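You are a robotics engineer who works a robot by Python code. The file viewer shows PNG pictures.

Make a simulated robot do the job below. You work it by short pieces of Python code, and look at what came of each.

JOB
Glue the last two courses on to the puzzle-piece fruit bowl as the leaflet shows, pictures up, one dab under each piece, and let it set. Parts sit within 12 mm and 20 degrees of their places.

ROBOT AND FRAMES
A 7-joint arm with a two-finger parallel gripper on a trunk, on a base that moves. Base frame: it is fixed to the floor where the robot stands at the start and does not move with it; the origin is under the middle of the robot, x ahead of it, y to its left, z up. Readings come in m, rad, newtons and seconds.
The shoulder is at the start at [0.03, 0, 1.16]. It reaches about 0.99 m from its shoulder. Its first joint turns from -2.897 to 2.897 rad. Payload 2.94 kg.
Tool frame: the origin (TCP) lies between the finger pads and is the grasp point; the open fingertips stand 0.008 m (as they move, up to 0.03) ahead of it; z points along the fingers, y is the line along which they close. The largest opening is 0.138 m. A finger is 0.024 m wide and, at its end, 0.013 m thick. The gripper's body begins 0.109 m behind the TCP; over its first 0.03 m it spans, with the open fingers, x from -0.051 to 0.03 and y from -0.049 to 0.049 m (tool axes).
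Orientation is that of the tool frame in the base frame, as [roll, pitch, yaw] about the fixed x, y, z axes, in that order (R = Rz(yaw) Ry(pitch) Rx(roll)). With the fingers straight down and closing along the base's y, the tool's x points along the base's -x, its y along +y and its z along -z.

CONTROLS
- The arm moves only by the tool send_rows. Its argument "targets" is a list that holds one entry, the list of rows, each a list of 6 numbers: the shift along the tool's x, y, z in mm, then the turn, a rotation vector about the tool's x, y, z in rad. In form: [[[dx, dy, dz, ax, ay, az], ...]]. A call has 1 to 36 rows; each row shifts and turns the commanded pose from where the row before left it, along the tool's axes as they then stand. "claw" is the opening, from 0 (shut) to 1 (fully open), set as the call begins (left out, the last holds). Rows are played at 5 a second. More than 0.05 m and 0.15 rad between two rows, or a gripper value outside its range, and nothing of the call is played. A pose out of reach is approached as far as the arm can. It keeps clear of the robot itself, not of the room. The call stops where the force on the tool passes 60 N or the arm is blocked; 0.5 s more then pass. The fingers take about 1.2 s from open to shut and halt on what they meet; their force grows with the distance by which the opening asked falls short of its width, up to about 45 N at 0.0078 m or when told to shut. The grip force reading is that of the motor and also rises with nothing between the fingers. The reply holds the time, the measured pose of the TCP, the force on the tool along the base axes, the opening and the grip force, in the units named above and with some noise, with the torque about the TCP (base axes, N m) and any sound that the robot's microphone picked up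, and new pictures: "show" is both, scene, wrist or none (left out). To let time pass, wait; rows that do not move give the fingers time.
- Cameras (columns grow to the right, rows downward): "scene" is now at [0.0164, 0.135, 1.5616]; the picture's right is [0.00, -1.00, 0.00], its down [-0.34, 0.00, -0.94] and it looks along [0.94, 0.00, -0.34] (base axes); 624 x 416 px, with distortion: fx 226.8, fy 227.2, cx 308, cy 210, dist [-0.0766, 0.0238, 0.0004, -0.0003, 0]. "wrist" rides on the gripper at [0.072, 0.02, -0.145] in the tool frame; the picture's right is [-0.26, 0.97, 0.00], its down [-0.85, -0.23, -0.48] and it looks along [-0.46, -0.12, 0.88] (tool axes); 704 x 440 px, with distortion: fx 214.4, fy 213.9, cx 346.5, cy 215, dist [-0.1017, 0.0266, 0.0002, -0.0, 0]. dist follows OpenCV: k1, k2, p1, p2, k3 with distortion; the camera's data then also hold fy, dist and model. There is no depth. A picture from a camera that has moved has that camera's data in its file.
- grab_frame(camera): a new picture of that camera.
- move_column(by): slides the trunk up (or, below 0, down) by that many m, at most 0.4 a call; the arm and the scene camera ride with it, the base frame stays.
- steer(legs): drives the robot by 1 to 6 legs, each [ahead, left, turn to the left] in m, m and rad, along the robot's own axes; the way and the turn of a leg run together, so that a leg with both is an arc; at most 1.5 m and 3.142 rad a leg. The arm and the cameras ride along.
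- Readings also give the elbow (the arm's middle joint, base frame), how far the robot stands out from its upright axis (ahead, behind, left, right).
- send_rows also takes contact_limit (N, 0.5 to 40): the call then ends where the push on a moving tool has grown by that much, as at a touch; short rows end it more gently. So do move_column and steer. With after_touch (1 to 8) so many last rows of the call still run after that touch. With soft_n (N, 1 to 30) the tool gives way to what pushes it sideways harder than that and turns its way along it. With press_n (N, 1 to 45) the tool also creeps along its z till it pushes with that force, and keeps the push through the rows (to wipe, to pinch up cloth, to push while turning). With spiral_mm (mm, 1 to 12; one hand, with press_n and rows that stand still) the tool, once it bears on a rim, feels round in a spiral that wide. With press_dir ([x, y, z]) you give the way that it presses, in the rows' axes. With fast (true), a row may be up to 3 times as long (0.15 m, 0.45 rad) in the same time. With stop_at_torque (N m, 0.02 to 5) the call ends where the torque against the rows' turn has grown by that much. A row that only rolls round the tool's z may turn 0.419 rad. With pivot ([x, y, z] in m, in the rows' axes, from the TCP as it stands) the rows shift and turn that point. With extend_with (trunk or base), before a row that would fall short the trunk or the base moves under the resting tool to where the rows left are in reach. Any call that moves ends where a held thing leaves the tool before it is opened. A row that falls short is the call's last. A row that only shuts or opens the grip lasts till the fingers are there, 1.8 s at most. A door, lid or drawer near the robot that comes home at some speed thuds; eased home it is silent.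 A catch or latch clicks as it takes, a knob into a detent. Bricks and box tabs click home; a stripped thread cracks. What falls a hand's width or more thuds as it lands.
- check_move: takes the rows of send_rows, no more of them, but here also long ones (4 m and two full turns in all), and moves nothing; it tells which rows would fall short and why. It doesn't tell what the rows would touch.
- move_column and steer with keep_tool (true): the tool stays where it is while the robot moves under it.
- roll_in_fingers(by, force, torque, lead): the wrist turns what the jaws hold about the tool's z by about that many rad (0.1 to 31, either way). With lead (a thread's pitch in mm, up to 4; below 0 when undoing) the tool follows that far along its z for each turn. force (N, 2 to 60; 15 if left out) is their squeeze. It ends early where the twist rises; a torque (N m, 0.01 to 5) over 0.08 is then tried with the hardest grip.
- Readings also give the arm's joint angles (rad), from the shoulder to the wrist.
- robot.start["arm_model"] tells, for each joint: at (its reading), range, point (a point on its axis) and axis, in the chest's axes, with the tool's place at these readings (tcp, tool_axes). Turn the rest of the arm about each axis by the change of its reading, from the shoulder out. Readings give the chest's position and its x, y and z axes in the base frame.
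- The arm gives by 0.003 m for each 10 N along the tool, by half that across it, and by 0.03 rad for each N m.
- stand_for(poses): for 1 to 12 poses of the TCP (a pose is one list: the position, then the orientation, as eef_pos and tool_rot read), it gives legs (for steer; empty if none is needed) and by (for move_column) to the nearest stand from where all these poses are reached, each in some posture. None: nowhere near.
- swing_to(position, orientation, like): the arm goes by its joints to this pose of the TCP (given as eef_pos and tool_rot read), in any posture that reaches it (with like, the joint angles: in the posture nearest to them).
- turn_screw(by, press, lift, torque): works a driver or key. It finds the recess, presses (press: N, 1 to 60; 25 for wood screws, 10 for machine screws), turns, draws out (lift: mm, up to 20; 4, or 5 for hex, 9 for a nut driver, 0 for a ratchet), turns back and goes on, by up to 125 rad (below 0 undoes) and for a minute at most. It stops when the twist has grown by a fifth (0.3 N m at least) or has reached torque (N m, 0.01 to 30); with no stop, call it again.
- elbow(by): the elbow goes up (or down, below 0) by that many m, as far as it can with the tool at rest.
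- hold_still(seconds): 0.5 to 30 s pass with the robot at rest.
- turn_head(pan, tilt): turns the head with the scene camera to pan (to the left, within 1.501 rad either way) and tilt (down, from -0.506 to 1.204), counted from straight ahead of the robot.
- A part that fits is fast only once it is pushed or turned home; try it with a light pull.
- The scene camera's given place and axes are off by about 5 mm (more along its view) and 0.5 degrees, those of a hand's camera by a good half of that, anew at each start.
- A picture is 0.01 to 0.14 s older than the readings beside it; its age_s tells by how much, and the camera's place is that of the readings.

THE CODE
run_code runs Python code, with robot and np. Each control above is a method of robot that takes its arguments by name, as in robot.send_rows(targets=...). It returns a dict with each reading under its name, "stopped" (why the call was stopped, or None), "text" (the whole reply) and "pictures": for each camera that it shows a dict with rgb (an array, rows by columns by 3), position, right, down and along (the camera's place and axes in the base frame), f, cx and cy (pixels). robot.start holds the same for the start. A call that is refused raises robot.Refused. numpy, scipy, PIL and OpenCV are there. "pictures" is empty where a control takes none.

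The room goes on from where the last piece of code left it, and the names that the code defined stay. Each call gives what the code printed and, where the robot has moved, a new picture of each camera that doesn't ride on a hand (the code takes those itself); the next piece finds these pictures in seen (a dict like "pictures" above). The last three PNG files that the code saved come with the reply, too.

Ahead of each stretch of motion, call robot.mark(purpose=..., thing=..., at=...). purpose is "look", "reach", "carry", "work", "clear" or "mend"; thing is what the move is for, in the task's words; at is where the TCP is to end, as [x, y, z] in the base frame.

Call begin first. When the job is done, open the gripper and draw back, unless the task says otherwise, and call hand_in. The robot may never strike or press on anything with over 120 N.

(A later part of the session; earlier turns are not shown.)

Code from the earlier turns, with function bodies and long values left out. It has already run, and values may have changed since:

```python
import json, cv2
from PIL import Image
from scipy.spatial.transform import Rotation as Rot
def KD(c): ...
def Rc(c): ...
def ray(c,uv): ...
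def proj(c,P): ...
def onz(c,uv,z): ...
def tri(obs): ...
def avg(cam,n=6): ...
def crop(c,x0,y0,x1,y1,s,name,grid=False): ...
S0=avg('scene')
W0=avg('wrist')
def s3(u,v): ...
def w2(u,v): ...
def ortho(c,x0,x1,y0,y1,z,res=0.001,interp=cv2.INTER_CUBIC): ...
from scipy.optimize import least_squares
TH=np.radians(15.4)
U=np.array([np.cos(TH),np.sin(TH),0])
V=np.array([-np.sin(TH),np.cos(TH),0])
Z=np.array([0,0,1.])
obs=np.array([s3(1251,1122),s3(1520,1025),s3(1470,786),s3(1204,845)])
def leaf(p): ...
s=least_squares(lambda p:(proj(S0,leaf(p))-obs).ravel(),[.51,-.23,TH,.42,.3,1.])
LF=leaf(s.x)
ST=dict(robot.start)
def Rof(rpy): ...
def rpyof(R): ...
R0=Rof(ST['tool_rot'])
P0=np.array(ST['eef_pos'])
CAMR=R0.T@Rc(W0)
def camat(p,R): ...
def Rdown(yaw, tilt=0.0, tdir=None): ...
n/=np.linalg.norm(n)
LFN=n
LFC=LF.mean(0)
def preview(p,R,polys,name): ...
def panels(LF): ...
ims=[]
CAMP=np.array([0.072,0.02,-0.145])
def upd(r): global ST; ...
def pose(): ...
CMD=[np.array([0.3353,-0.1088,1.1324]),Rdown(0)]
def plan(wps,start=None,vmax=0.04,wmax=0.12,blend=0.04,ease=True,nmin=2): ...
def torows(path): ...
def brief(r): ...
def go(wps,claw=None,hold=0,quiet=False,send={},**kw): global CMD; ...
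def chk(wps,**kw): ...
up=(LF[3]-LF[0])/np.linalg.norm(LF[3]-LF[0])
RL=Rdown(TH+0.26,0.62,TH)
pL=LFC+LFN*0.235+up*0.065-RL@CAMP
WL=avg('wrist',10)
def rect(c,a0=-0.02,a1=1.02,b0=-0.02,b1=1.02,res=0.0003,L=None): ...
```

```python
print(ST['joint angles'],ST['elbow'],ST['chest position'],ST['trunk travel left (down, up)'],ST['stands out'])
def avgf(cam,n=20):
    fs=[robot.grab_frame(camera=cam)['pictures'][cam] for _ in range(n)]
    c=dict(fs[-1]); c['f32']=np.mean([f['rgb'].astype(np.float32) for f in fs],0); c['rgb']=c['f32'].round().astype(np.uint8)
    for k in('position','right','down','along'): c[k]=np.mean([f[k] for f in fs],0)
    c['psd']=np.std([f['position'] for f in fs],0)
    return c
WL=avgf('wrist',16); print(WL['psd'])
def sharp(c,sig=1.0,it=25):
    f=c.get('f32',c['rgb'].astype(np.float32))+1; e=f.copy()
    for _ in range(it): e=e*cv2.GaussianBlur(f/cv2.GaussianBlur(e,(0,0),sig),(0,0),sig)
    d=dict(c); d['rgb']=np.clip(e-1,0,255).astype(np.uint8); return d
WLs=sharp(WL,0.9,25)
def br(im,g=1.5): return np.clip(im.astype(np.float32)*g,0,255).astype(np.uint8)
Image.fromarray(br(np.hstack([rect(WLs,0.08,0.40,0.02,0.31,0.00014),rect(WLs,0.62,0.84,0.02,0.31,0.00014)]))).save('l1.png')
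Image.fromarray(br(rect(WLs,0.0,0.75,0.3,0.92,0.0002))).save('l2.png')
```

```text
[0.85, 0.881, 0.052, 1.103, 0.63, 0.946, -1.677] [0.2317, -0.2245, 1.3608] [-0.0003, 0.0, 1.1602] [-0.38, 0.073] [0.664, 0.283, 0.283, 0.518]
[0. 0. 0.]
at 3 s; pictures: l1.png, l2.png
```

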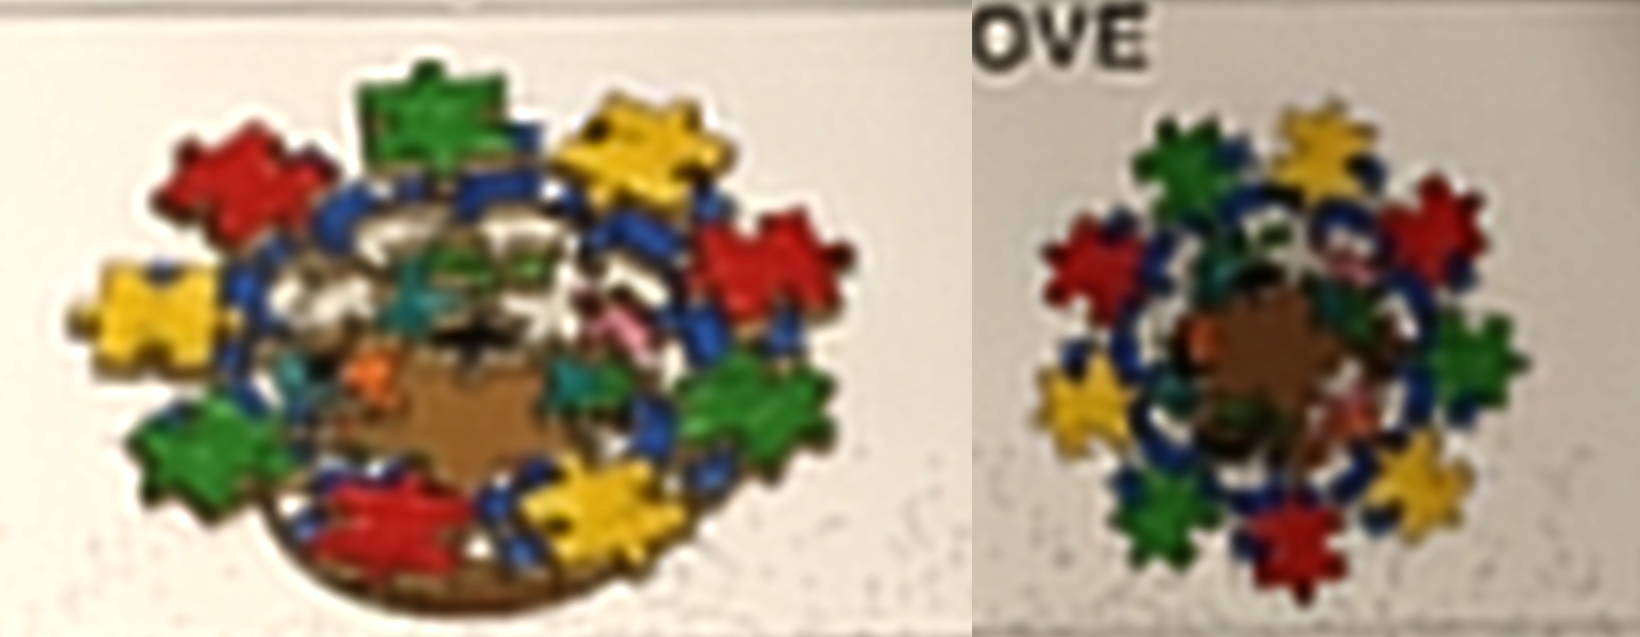

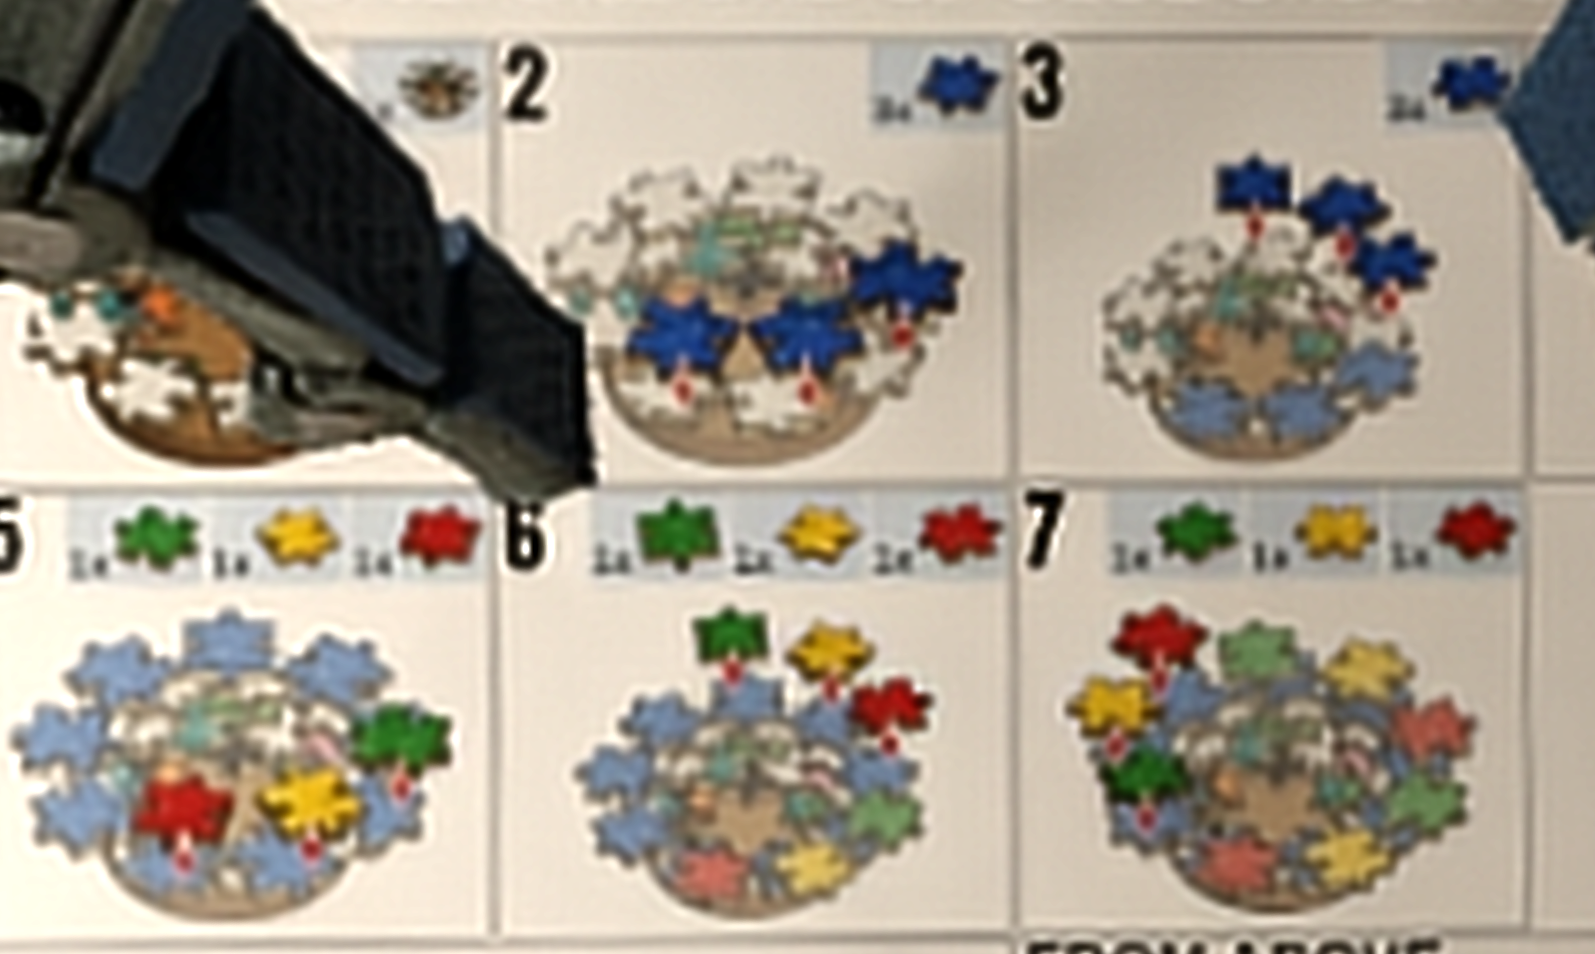

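```python
import pickle
pickle.dump(dict(S0=S0,W0=W0,WL=WL),open('d0.pkl','wb'))
# refine the leaflet plane from panel corners as seen in leaf.png (rect with res 0.0003, -0.02..1.02)
def leafpx2uv(px,c=WL):
    a=LF[1]-LF[0]; b=LF[3]-LF[0]; na=int(1.04*np.linalg.norm(a)/0.0003); nb=int(1.04*np.linalg.norm(b)/0.0003)
    px=np.array(px,float); A=-0.02+1.04*px[:,0]/(na-1); B=1.02-1.04*px[:,1]/(nb-1)
    return proj(c,LF[0]+A[:,None]*a+B[:,None]*b)
px=[(8,1031),(706,1026),(1387,1021),(1391,724),(705,725),(12,731),(14,429),(705,424),(1047,423),(1386,419),(1382,127),(703,127),(362,128),(1049,722),(358,728)]
gi=[(0,0),(2,0),(4,0),(4,1),(2,1),(0,1),(0,2),(2,2),(3,2),(4,2),(4,3),(2,3),(1,3),(3,1),(1,1)]
uv=leafpx2uv(px); gi=np.array(gi,float)
def lp(p,g):
    R=Rot.from_rotvec(p[3:6]).as_matrix(); return p[:3]+np.outer(g[:,0]*0.1035,R@(-V))+np.outer(g[:,1]*p[6],R@up)
s=least_squares(lambda p:(proj(WL,lp(p,gi))-uv).ravel(),np.r_[LF[0],0,0,0,0.09]); print(s.x,np.abs(s.fun).max())
LP=s.x
def panel(c,i0,i1,j0,j1,res=0.0002,key='rgb'):
    na=int((i1-i0)*0.1035/res); nb=int((j1-j0)*LP[6]/res)
    A,B=np.meshgrid(i0+np.arange(na)*res/0.1035,j1-np.arange(nb)*res/LP[6])
    uv=proj(c,lp(LP,np.c_[A.ravel(),B.ravel()])).astype(np.float32)
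    return cv2.remap(c[key],uv[:,0].reshape(A.shape),uv[:,1].reshape(A.shape),cv2.INTER_CUBIC)
PN={'2':(1,2,2,3),'3':(2,3,2,3),'4':(3,4,2,3),'5':(0,1,1,2),'6':(1,2,1,2),'7':(2,3,1,2),'F':(0.4,1.6,0,1),'A':(2.5,3.5,0,1)}
Image.fromarray(br(np.hstack([panel(WLs,*PN[k],0.00013) for k in '25']),1.3)).save('l1.png')
Image.fromarray(br(np.hstack([panel(WLs,*PN[k],0.00013) for k in '4A']),1.7)).save('l2.png')
```

```text
[ 0.5104 -0.2252  0.8025 -0.0003  0.0086  0.0068  0.0902] 0.9609334206265601
at 3 s; pictures: l1.png, l2.png
```

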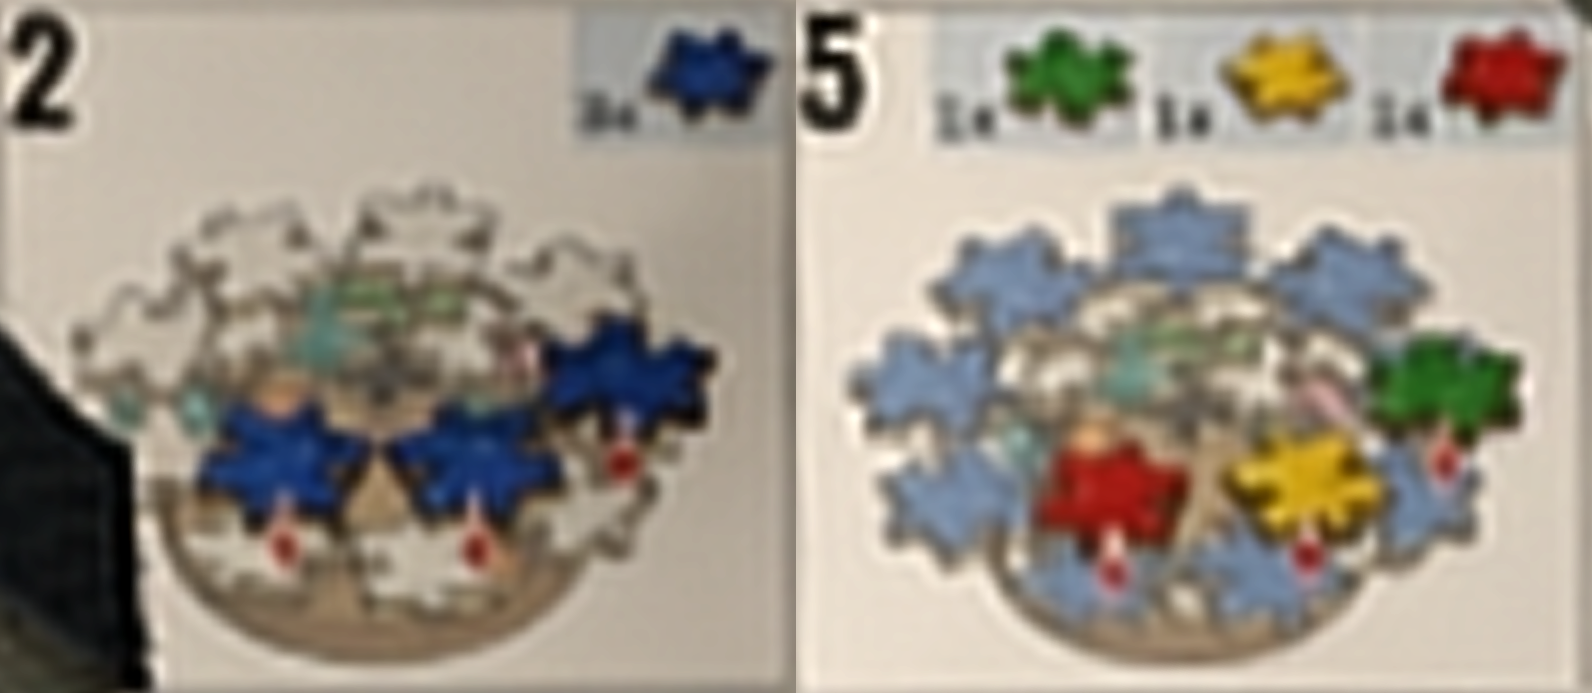

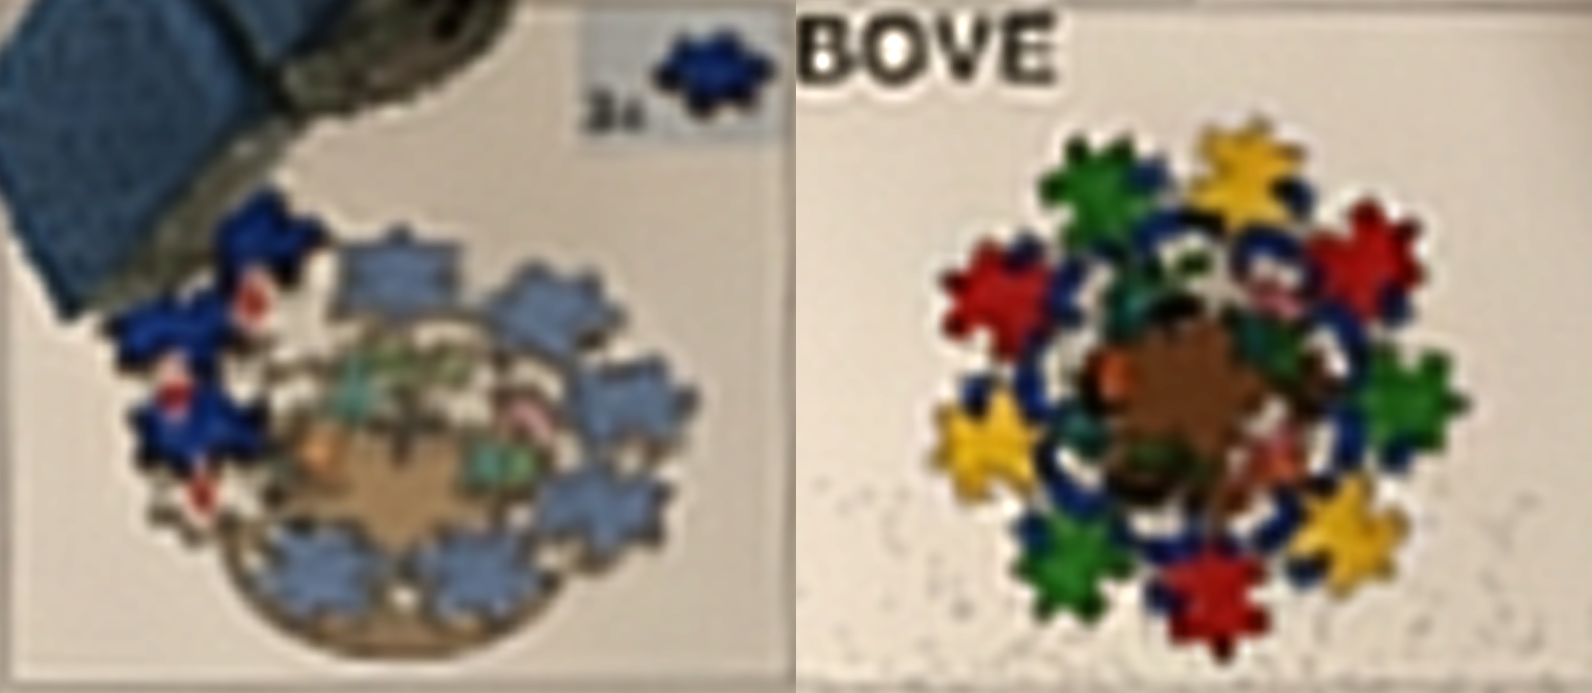

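```python
def piece_poly(a,b,rt,dt,rb=None,db=None):
    # x radial (tabs), y tangential (blanks); returns polygon
    rb=rt if rb is None else rb; db=dt if db is None else db
    def knob(r,d,n=10):
        d=min(d,0.85*r); h=np.arccos(-d/r); t=np.linspace(-h,h,n); return np.c_[d+r*np.cos(t),r*np.sin(t)]
    k=knob(rt,dt); q=knob(rb,db)
    half=np.r_[[[a/2,-b/2]],k+[a/2,0],[[a/2,b/2]],np.c_[-q[:,1],b/2-q[:,0]]]
    return np.r_[half,-half]
RES=0.00035; SS=3
DAT={}
for k in PN:
    im=panel(WL,*PN[k],RES,'f32'); h,w=im.shape[:2]
    # background plane from the bright, flat pixels
    yy,xx=np.mgrid[:h,:w]; g=im.mean(2); sat=im.max(2)-im.min(2); m=(g>np.percentile(g,55))&(im[...,0]>im[...,2])
    A=np.stack([np.ones_like(xx),xx/w,yy/h,(xx/w)**2,(yy/h)**2,xx*yy/w/h],-1).astype(float)
    for _ in range(5):
        co=np.linalg.lstsq(A[m],im[m],rcond=None)[0]; bg=A@co; m=np.abs(im-bg).max(2)<6
    DAT[k]=(im/bg).astype(np.float32)
mont=np.vstack([np.hstack([DAT[k] for k in '2345']),np.hstack([DAT[k] for k in '67']+[DAT['F'][:,30:30+DAT['2'].shape[1]],DAT['A']])])
Image.fromarray(np.clip(mont*230,0,255).astype(np.uint8)).save('l1.png'); print(DAT['2'].shape,DAT['F'].shape)
```

```text
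(257, 295, 3) (257, 354, 3)
at 3 s; pictures: l1.png
```

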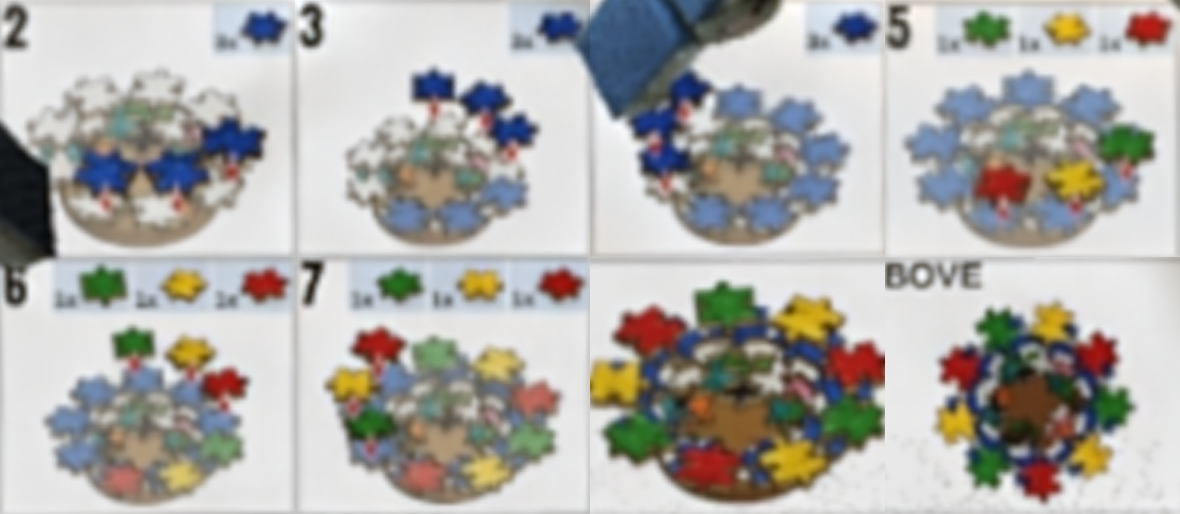

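```python
import time
RW=75.
G0=dict(el=0.66,a=36,b=43,rt=6,dt=3,t=5,r1=84,r2=94,th0=-10,th1=0,th2=6,lift=50,rd=70,zd=-35,td=6,azA=15,sig=2.6,ol=0.9)
PP0={'2':(142,147,1.27),'3':(140,163,1.0),'4':(149,158,1.02),'5':(143,154,1.1),'6':(143,172,0.9),'7':(149,165,0.98),'F':(178,135,1.35),'A':(156,146,0.86)}
def render(k,g,pp,shape):
    h,w=shape; cx,cy,s=pp; el=np.pi/2 if k=='A' else g['el']; az=g['azA'] if k=='A' else 0
    poly=piece_poly(g['a'],g['b'],g['rt'],g['dt'])
    lab=np.zeros((h*SS,w*SS),np.uint8)
    def pr(P,z): return np.c_[cx+s*P[:,0],cy-s*(P[:,1]*np.sin(el)+z*np.cos(el))]
    def fill(q,c,ol=None):
        q=((q+.5)*SS-.5); q=np.round(q*16).astype(np.int32)
        cv2.fillPoly(lab,[q],c,cv2.LINE_8,4)
        if ol is not None: cv2.polylines(lab,[q],True,ol,2,cv2.LINE_8,4)
    fad=k not in 'FA'
    tt=np.linspace(0,2*np.pi,60); circ=np.c_[np.cos(tt),np.sin(tt)]*g['rd']
    fill(pr(circ,g['zd']-g['td']),1,2); fill(pr(circ,g['zd']),3)
    def pc(r,th,z,c,side,ol):
        th=np.radians(th+az); M=np.array([[np.cos(th),np.sin(th)],[-np.sin(th),np.cos(th)]]); P=(poly+[r,0])@M
        if k!='A': fill(pr(P,z-g['t']),side,ol); fill(pr(P,z-g['t']/2),side)
        fill(pr(P,z),c,ol)
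    n={'2':0,'3':3,'4':6,'5':9,'6':12,'7':15,'F':18,'A':18}[k]
    for i in range(9): pc(RW,250+40*i+g['th0'],0,4,1,2)
    for j in range(min(18,n+3)):
        i=j%9; new=j>=n; z=g['t']*(1+j//9)+(g['lift'] if new else 0)
        c=(5 if j<9 else 6+i%3)+(4 if new else 0)
        pc(g['r1'] if j<9 else g['r2'],250+40*i+(g['th1'] if j<9 else g['th2']),z,c,13 if new else 1,14 if new else 2)
    ls=[l for l in range(15) if (lab==l).any()]
    B=np.stack([cv2.GaussianBlur(cv2.resize((lab==l).astype(np.float32),(w,h),interpolation=cv2.INTER_AREA),(0,0),g['sig']) for l in ls],-1)
    return B
def wmask(k):
    h,w=DAT[k].shape[:2]; cx,cy,s=PP0[k]; yy,xx=np.mgrid[:h,:w]; e=1 if k=='A' else np.sin(0.66)
    m=np.hypot((xx-cx)/s,(yy-cy)/s/e)>58
    m&=(yy>(30 if k=='A' else 12 if k=='F' else 60))&(yy<h-6)&(xx>10)&(xx<w-10)
    if k=='2': m&=~((xx<60)&(yy>xx*0.9+105))
    if k=='4': m&=~(yy<135-xx*0.72)
    if k=='F': m&=np.hypot((xx-cx)/s,(yy-cy-25)/s/e)>58
    m[1::2]=False; m[:,1::2]=False
    return m
WM={k:wmask(k) for k in DAT}
def resid(k,g,pp,show=False):
    B=render(k,g,pp,DAT[k].shape[:2]); m=WM[k]; A=B[m]
    co=np.linalg.solve(A.T@A+0.05*np.eye(A.shape[1]),A.T@DAT[k][m]+0.05*0.4)
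    if show: return B@co
    return (A@co-DAT[k][m]).ravel()
def showfit(g,PP,name):
    ims=[np.vstack([DAT[k][:,:295] if k!='F' else DAT[k][:,30:325],(lambda x:x[:,:295] if k!='F' else x[:,30:325])(resid(k,g,PP[k],True))]) for k in '234567FA']
    Image.fromarray(np.clip(np.vstack([np.hstack(ims[:4]),np.hstack(ims[4:])])*230,0,255).astype(np.uint8)).save(name)
def fit(g,PP,free,iters=8,keys='234567FA'):
    g=dict(g); PP={k:np.array(v,float) for k,v in PP.items()}
    st={'el':0.01,'sig':0.2}
    for it in range(iters):
        n=len(free)+3*len(keys); H=np.zeros((n,n)); bb=np.zeros(n); tot=0
        for ki,k in enumerate(keys):
            r=resid(k,g,PP[k]); wt=1/np.sqrt(1+(r/0.08)**2); tot+=np.sum(np.sqrt(1+(r/0.08)**2)-1); J=np.zeros((len(r),n))
            for fi,f in enumerate(free):
                d=st.get(f,0.7); g2=dict(g); g2[f]+=d; g3=dict(g); g3[f]-=d; J[:,fi]=(resid(k,g2,PP[k])-resid(k,g3,PP[k]))/(2*d)
            for j,d in enumerate((0.7,0.7,0.008)):
                e=np.zeros(3); e[j]=d; J[:,len(free)+3*ki+j]=(resid(k,g,PP[k]+e)-resid(k,g,PP[k]-e))/(2*d)
            H+=J.T@(J*wt[:,None]); bb+=J.T@(r*wt)
        dx=-np.linalg.solve(H+1e-3*np.diag(np.diag(H))+1e-6*np.eye(n),bb)*1.2
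        for fi,f in enumerate(free): g[f]+=dx[fi]
        for ki,k in enumerate(keys): PP[k]+=dx[len(free)+3*ki:][:3]
        print(it,round(tot),{f:round(g[f],2) for f in free})
    return g,PP
t=time.time(); showfit(G0,PP0,'l1.png'); print(time.time()-t)
```

```text
1.152845859527588
at 3 s; pictures: l1.png
```

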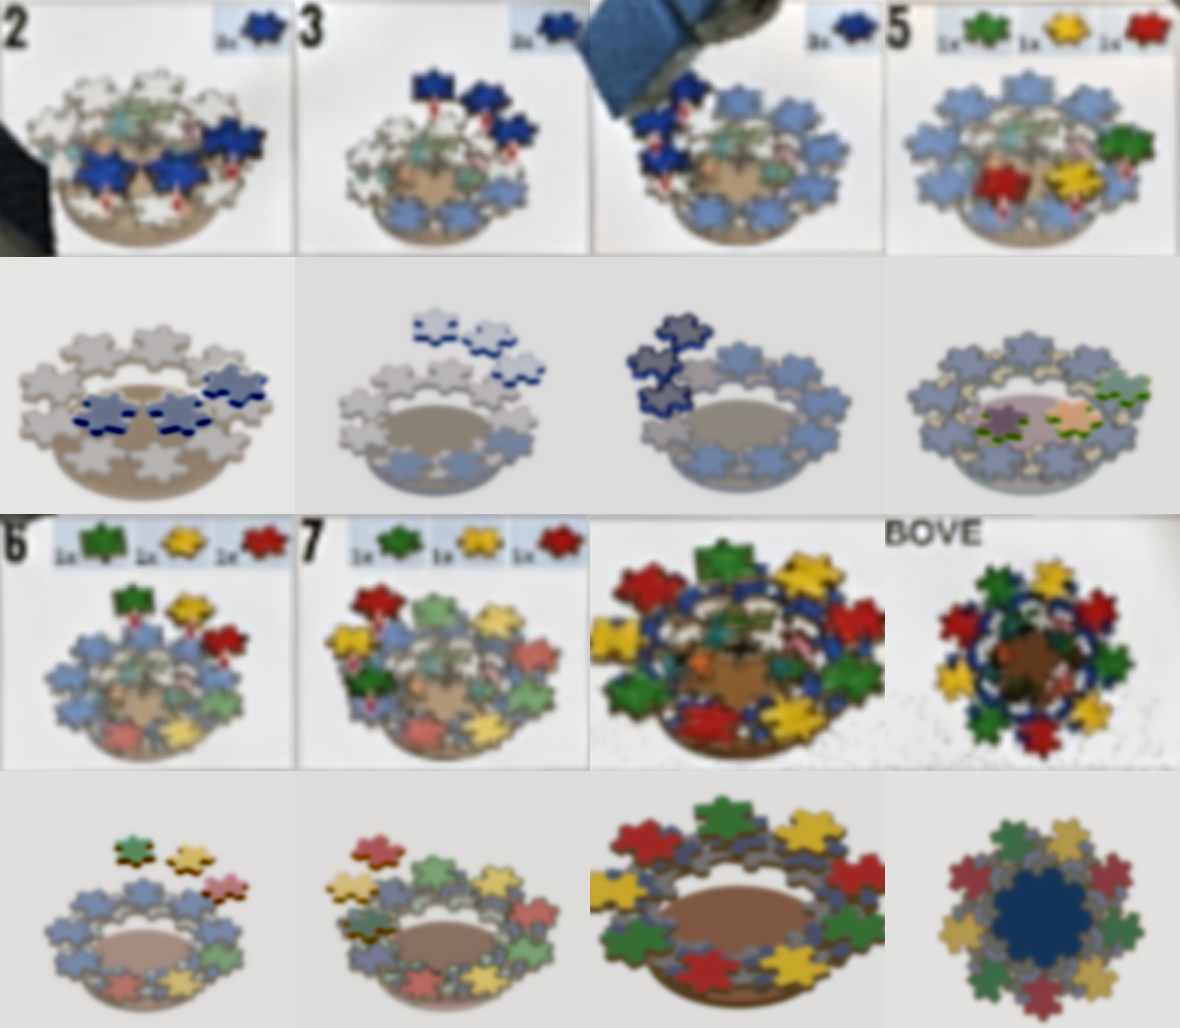

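```python
import os; print(os.cpu_count())
G0.update(lift=36,azA=25,r1=82,r2=91,zd=-34); PP0['2']=(142,149,1.2); PP0['3']=(137,165,0.96)
t=time.time()
G1,PP1=fit(G0,PP0,['el','r1','r2','th0','th1','th2','lift','azA'],iters=3); print(time.time()-t)
showfit(G1,PP1,'l1.png')
```

```text
2
0 148998 {'el': np.float64(0.68), 'r1': np.float64(81.86), 'r2': np.float64(91.19), 'th0': np.float64(-10.03), 'th1': np.float64(0.21), 'th2': np.float64(6.02), 'lift': np.float64(36.78), 'azA': np.float64(24.04)}
1 105239 {'el': np.float64(0.7), 'r1': np.float64(82.17), 'r2': np.float64(91.79), 'th0': np.float64(-9.93), 'th1': np.float64(0.37), 'th2': np.float64(6.1), 'lift': np.float64(38.05), 'azA': np.float64(22.69)}
2 72916 {'el': np.float64(0.71), 'r1': np.float64(82.7), 'r2': np.float64(92.56), 'th0': np.float64(-9.83), 'th1': np.float64(0.42), 'th2': np.float64(6.18), 'lift': np.float64(39.19), 'azA': np.float64(21.29)}
18.69402813911438
at 3 s; pictures: l1.png
```

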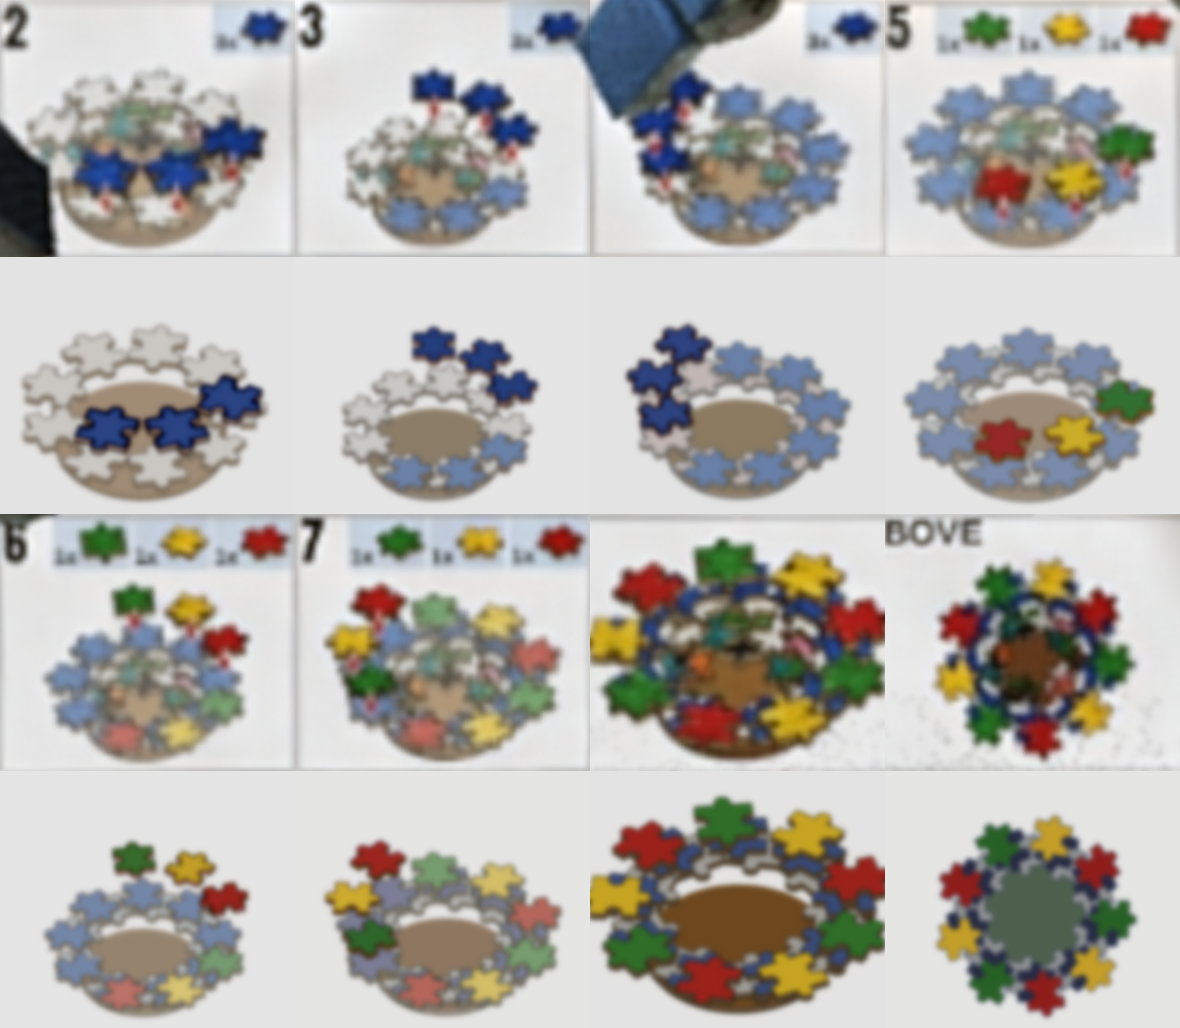

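```python
G1={k:float(v) for k,v in G1.items()}
G1,PP1=fit(G1,PP1,['el','r1','r2','th0','th1','th2','lift','azA','a','b','rt','dt','t','rd','zd','sig'],iters=8)
showfit(G1,PP1,'l1.png'); print(PP1)
```

```text
0 53333 {'el': np.float64(0.72), 'r1': np.float64(83.97), 'r2': np.float64(94.67), 'th0': np.float64(-9.59), 'th1': np.float64(0.31), 'th2': np.float64(6.14), 'lift': np.float64(39.11), 'azA': np.float64(20.25), 'a': np.float64(35.44), 'b': np.float64(43.7), 'rt': np.float64(5.23), 'dt': np.float64(3.94), 't': np.float64(6.09), 'rd': np.float64(66.38), 'zd': np.float64(-40.55), 'sig': np.float64(3.4)}
1 31511 {'el': np.float64(0.73), 'r1': np.float64(85.2), 'r2': np.float64(96.62), 'th0': np.float64(-9.5), 'th1': np.float64(0.31), 'th2': np.float64(6.17), 'lift': np.float64(39.24), 'azA': np.float64(19.95), 'a': np.float64(35.55), 'b': np.float64(44.19), 'rt': np.float64(5.05), 'dt': np.float64(4.65), 't': np.float64(6.82), 'rd': np.float64(65.3), 'zd': np.float64(-43.37), 'sig': np.float64(3.3)}
2 28456 {'el': np.float64(0.73), 'r1': np.float64(86.12), 'r2': np.float64(97.65), 'th0': np.float64(-9.49), 'th1': np.float64(0.28), 'th2': np.float64(6.13), 'lift': np.float64(39.58), 'azA': np.float64(20.04), 'a': np.float64(35.79), 'b': np.float64(44.67), 'rt': np.float64(5.19), 'dt': np.float64(4.72), 't': np.float64(7.06), 'rd': np.float64(66.22), 'zd': np.float64(-43.35), 'sig': np.float64(3.26)}
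3 27981 {'el': np.float64(0.73), 'r1': np.float64(86.66), 'r2': np.float64(98.34), 'th0': np.float64(-9.47), 'th1': np.float64(0.26), 'th2': np.float64(6.12), 'lift': np.float64(39.73), 'azA': np.float64(20.05), 'a': np.float64(35.82), 'b': np.float64(45.01), 'rt': np.float64(5.25), 'dt': np.float64(4.84), 't': np.float64(7.26), 'rd': np.float64(66.22), 'zd': np.float64(-43.94), 'sig': np.float64(3.25)}
4 27706 {'el': np.float64(0.73), 'r1': np.float64(86.93), 'r2': np.float64(98.68), 'th0': np.float64(-9.54), 'th1': np.float64(0.29), 'th2': np.float64(6.12), 'lift': np.float64(39.8), 'azA': np.float64(20.03), 'a': np.float64(35.96), 'b': np.float64(45.16), 'rt': np.float64(5.26), 'dt': np.float64(5.21), 't': np.float64(7.31), 'rd': np.float64(66.47), 'zd': np.float64(-44.04), 'sig': np.float64(3.24)}
5 27667 {'el': np.float64(0.73), 'r1': np.float64(87.21), 'r2': np.float64(98.97), 'th0': np.float64(-9.57), 'th1': np.float64(0.29), 'th2': np.float64(6.12), 'lift': np.float64(39.99), 'azA': np.float64(20.03), 'a': np.float64(36.17), 'b': np.float64(45.31), 'rt': np.float64(5.29), 'dt': np.float64(5.21), 't': np.float64(7.38), 'rd': np.float64(66.73), 'zd': np.float64(-44.11), 'sig': np.float64(3.24)}
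6 27776 {'el': np.float64(0.73), 'r1': np.float64(87.1), 'r2': np.float64(98.85), 'th0': np.float64(-9.52), 'th1': np.float64(0.28), 'th2': np.float64(6.11), 'lift': np.float64(39.95), 'azA': np.float64(20.06), 'a': np.float64(36.08), 'b': np.float64(45.31), 'rt': np.float64(5.29), 'dt': np.float64(5.21), 't': np.float64(7.34), 'rd': np.float64(66.65), 'zd': np.float64(-44.1), 'sig': np.float64(3.24)}
7 27674 {'el': np.float64(0.73), 'r1': np.float64(87.19), 'r2': np.float64(98.94), 'th0': np.float64(-9.55), 'th1': np.float64(0.28), 'th2': np.float64(6.13), 'lift': np.float64(40.01), 'azA': np.float64(20.01), 'a': np.float64(36.12), 'b': np.float64(45.34), 'rt': np.float64(5.29), 'dt': np.float64(5.21), 't': np.float64(7.33), 'rd': np.float64(66.72), 'zd': np.float64(-44.1), 'sig': np.float64(3.24)}
{'2': array([140.817 , 147.7276,   1.2008]), '3': array([138.6734, 171.2311,   0.9084]), '4': array([148.2086, 164.3338,   0.9788]), '5': array([142.7363, 159.2256,   1.0839]), '6': array([142.5954, 176.8142,   0.8556]), '7': array([149.819 , 168.723 ,   0.9432]), 'F': array([178.2759, 143.4113,   1.2534]), 'A': array([147.5135, 143.7342,   0.8015])}
at 3 s; pictures: l1.png
```

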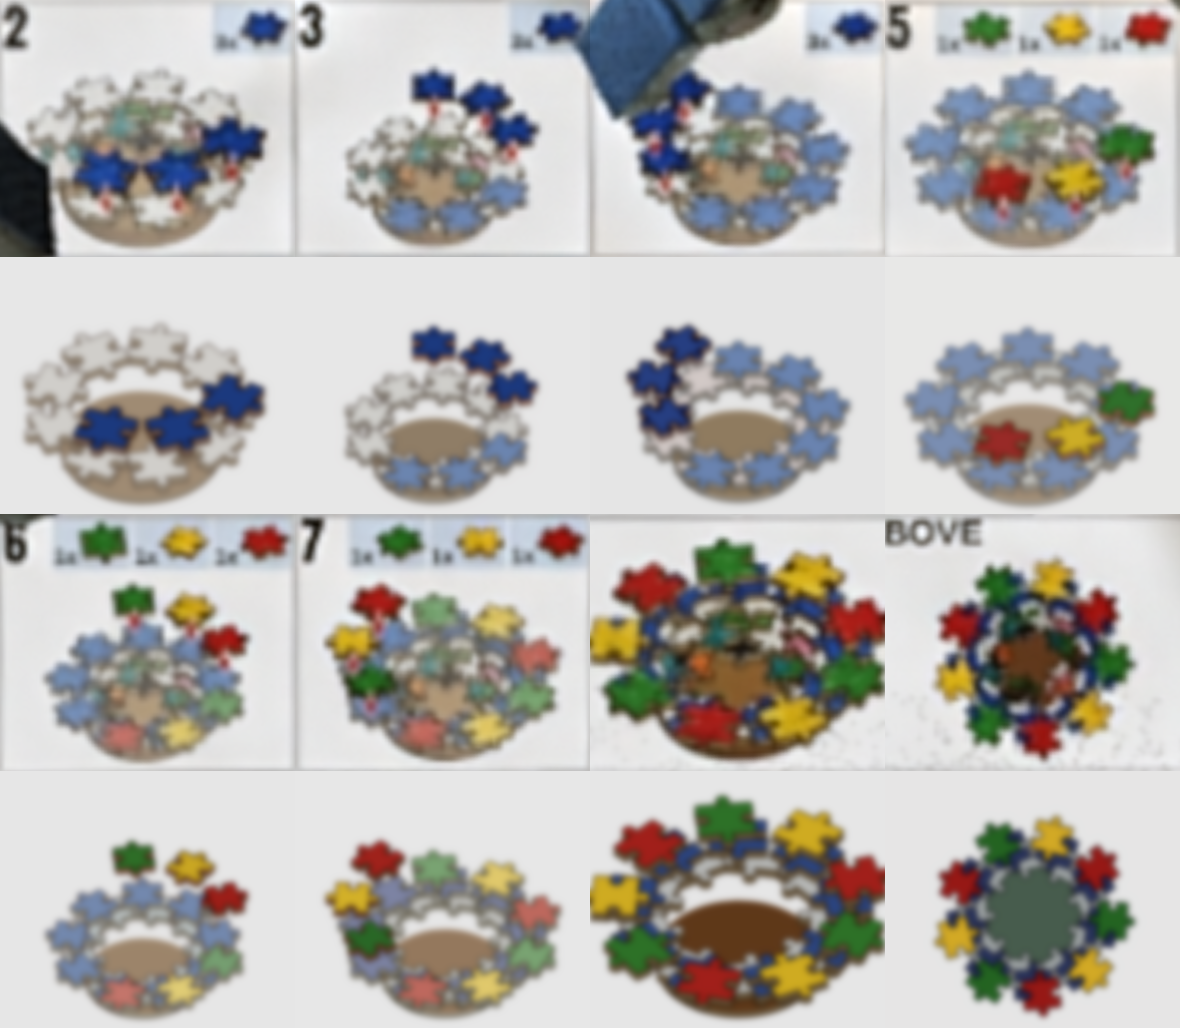

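```python
pl={'b1':(238,533),'g1':(291,520),'r1':(350,499),'y1':(446,485),'b2':(230,464),'g2':(221,400),'b3':(292,408),'r2':(366,409),'r3':(427,385),'b4':(495,423),'y2':(551,430),'b5':(273,339),'y3':(331,321),'b6':(438,315),'b7':(510,325),'g3':(275,268),'b8':(414,252),'b9':(471,231)}
PC={}
for k,(c_,r_) in pl.items():
    P=np.array([1.1-r_*0.00125,0.9-c_*0.00125,0.795]); PC[k]=onz(S0,proj(S0,P),0.802)[0]; print(k,PC[k],'u,v',round(PC[k]@U,3),round(PC[k]@V,3))
BC=np.array([0.705,0,0.845]); GL=np.array([0.73,0.633,0.92])
def P6(p,R): return [float(x) for x in np.r_[p,rpyof(R)]]
poses=[P6(PC[k]+[0,0,0.025],Rdown(TH)) for k in('b1','g3','b9','b8','y2')]+[P6(GL,Rdown(TH+0.4))]+[P6(BC+0.1*np.array([np.cos(a),np.sin(a),0.3]),Rdown(TH)) for a in(-0.6,0.3,-1.6)]
r=robot.stand_for(poses=poses); print(r['text'])
r=robot.stand_for(poses=poses[:5]); print(r['text'])
r=robot.stand_for(poses=poses[5:6]); print(r['text'])
print('tcp from cam',WL['position']-Rc(WL)@CAMR.T@CAMP,CMD[0])
print(robot.grab_frame(camera='wrist').keys())
```

```text
b1 [0.4299 0.5982 0.802 ] u,v 0.573 0.463
g1 [0.446  0.5326 0.802 ] u,v 0.571 0.395
r1 [0.4721 0.4595 0.802 ] u,v 0.577 0.318
y1 [0.4894 0.3406 0.802 ] u,v 0.562 0.198
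b2 [0.5154 0.6081 0.802 ] u,v 0.658 0.449
g2 [0.5947 0.6193 0.802 ] u,v 0.738 0.439
b3 [0.5848 0.5313 0.802 ] u,v 0.705 0.357
r2 [0.5835 0.4397 0.802 ] u,v 0.679 0.269
r3 [0.6132 0.3641 0.802 ] u,v 0.688 0.188
b4 [0.5662 0.2799 0.802 ] u,v 0.62 0.12
y2 [0.5575 0.2106 0.802 ] u,v 0.593 0.055
b5 [0.6702 0.5549 0.802 ] u,v 0.794 0.357
y3 [0.6925 0.483  0.802 ] u,v 0.796 0.282
b6 [0.7    0.3505 0.802 ] u,v 0.768 0.152
b7 [0.6876 0.2613 0.802 ] u,v 0.732 0.069
g3 [0.7582 0.5524 0.802 ] u,v 0.878 0.331
b8 [0.778  0.3802 0.802 ] u,v 0.851 0.16
b9 [0.804  0.3096 0.802 ] u,v 0.857 0.085
legs: None
by: None
legs: [[0.225, 0.15, 0.0], [0.0, 0.0, 0.262]]
by: -0.2
legs: [[0.15, 0.3, 0.0], [0.0, 0.0, 0.262]]
by: 0.0
tcp from cam [ 0.612  -0.4235  1.0319] [ 0.613  -0.4221  1.0284]
dict_keys(['stopped', 'text', 'taken', 'pictures'])
at 3 s; pictures: scene
```

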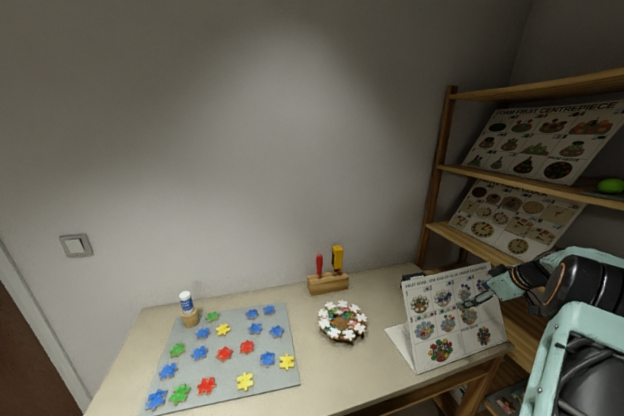

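```python
robot.mark(purpose='look',thing='table, puzzle pieces and bowl',at=[float(x) for x in CMD[0]])
r=upd(robot.turn_head(pan=0.0,tilt=1.1)); brief(r)
S1=avgf('scene',8); print({k:v for k,v in S1.items() if k not in('rgb','f32')})
Image.fromarray(S1['rgb']).resize((1560,1040),Image.BICUBIC).save('s1.png')
```

```text
t 4.6 pos [0.6132, -0.422, 1.0319] rot [-2.955, 0.593, -2.553] F [-0.1, 0.8, 0.2] gap 0.1379 grip 0.0 stopped None
{'position': array([-0.0151,  0.135 ,  1.4983]), 'right': array([ 0., -1.,  0.]), 'down': array([-0.8903,  0.    , -0.4555]), 'along': array([ 0.4555,  0.    , -0.8903]), 'f': 226.8, 'cx': 308.0, 'cy': 210.0, 'fy': 227.2, 'dist': array([-0.0766,  0.0238,  0.0004, -0.0003,  0.    ]), 'model': 'radial', 'age_s': 0.085, 'psd': array([0., 0., 0.])}
at 5 s; pictures: scene, s1.png
```

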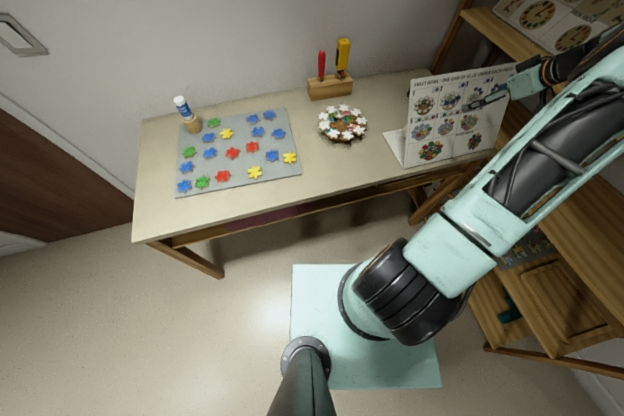

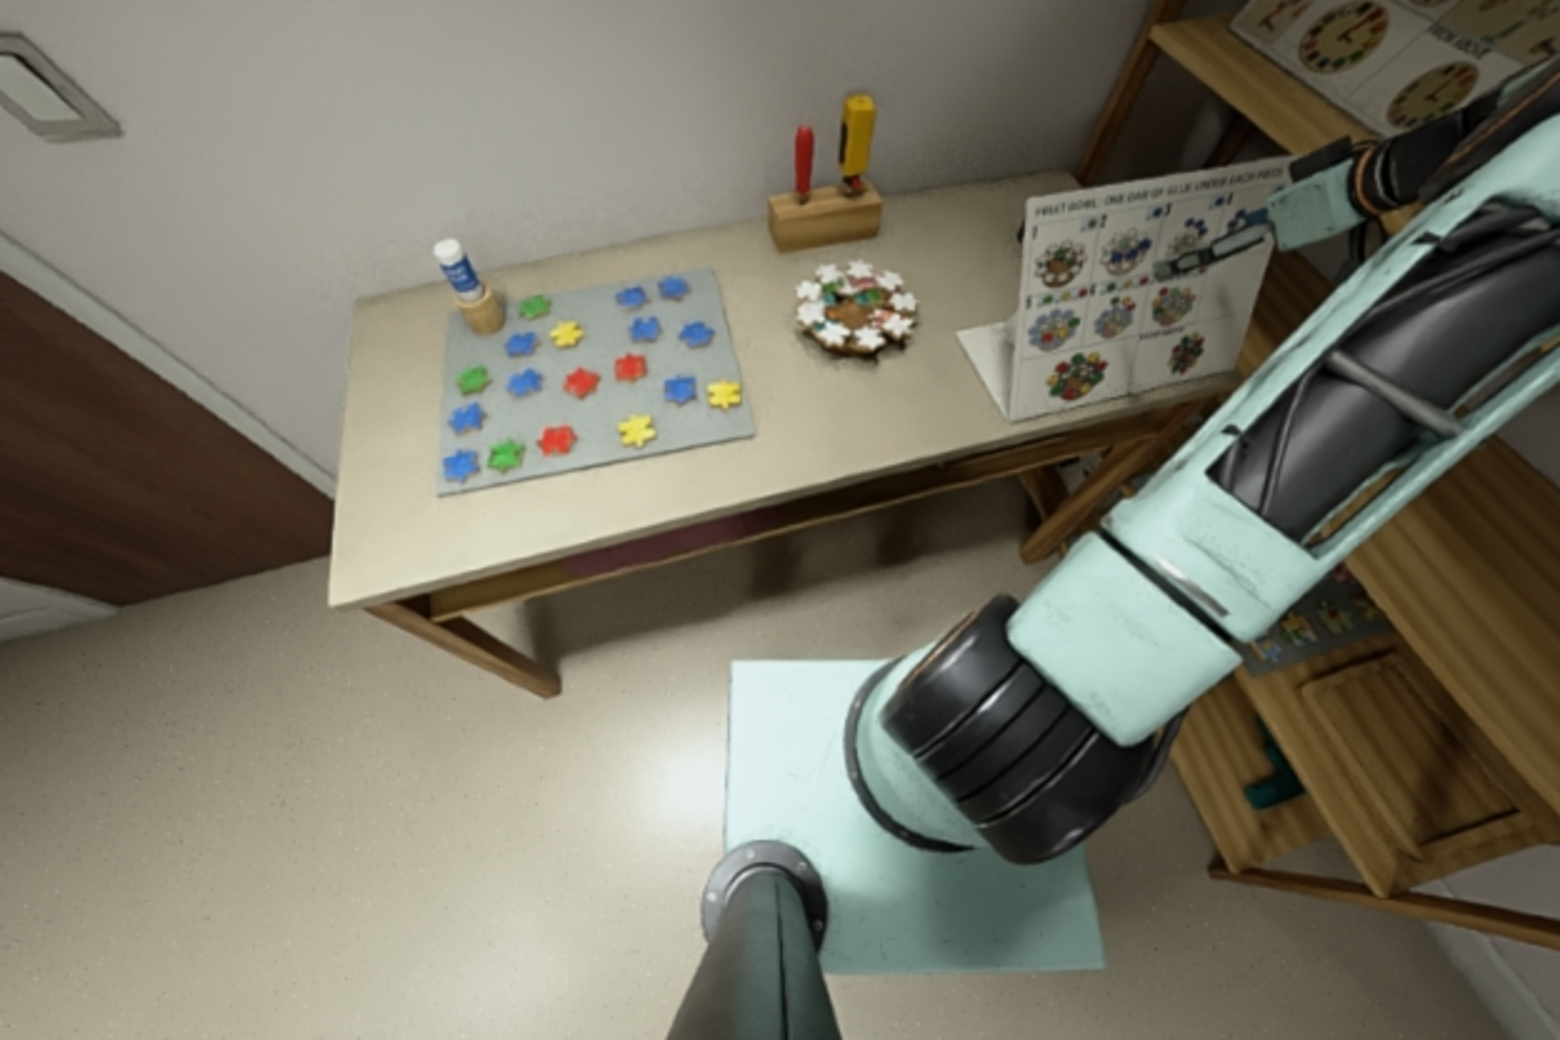

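```python
def s25(u,v): return ((u+.5)/2.5-.5,(v+.5)/2.5-.5)
for z in (0.95,1.0,1.02): print(z,onz(S1,[s25(733,660),s25(1104,965)],z))
for n,a in [('FL',(330,604)),('f',(700,512)),('f',(1000,436)),('BL',(356,300))]:
    P=onz(S1,s25(*a),0.79)[0]; print(n,P,P@U,P@V)
P=onz(S1,[s25(548,696),s25(1030,560)],0.0); print('legs',P,P@U,P@V)
for z in (0.3,0.5,0.65,0.79): print('W0 top edge at z',z,onz(W0,[(300,0),(350,0),(420,0),(500,0)],z)[:,:2].ravel())
for u in (0.9,1.0,1.1,1.25):
    r=robot.stand_for(poses=[P6(U*u+V*0.1+Z*0.9,Rdown(TH))]); print(u,r['text'].replace('\n',' '), (np.array(r['legs'][0][:2])@U[:2] if r['legs'] else None))
crop(W0,250,0,450,110,7,'w0c.png')
```

```text
0.95 [[ 0.119   0.1717  0.95  ]
 [-0.1332 -0.135   0.95  ]]
1.0 [[ 0.1068  0.1684  1.    ]
 [-0.1224 -0.1104  1.    ]]
1.02 [[ 0.1019  0.167   1.02  ]
 [-0.1181 -0.1005  1.02  ]]
FL [0.228  0.7353 0.79  ] 0.4150595600985672 0.6483348036078814
f [0.3692 0.2356 0.79  ] 0.41854070778339153 0.12912889512600065
f [ 0.5034 -0.2206  0.79  ] 0.426782344856759 -0.34636380710573983
BL [0.8199 0.9085 0.79  ] 1.0316609729399084 0.6581175977799298
legs [[ 0.2528  0.7169  0.    ]
 [ 0.6393 -0.6233  0.    ]] [0.4341 0.4508] [ 0.6241 -0.7707]
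W0 top edge at z 0.3 [-0.1108 -0.1596 -0.0631  0.0117 -0.0009  0.2533  0.0697  0.5327]
W0 top edge at z 0.5 [-0.0344 -0.1452  0.0036 -0.009   0.053   0.1832  0.1092  0.4054]
W0 top edge at z 0.65 [ 0.0229 -0.1344  0.0536 -0.0245  0.0935  0.1306  0.1388  0.3099]
W0 top edge at z 0.79 [ 0.0764 -0.1244  0.1002 -0.039   0.1312  0.0815  0.1664  0.2208]
0.9 legs: [[0.225, 0.075, 0.0], [0.0, 0.0, 0.262]] by: 0.0 0.23683817476418545
1.0 legs: None by: None None
1.1 legs: None by: None None
1.25 legs: None by: None None
at 5 s; pictures: scene, w0c.png
```

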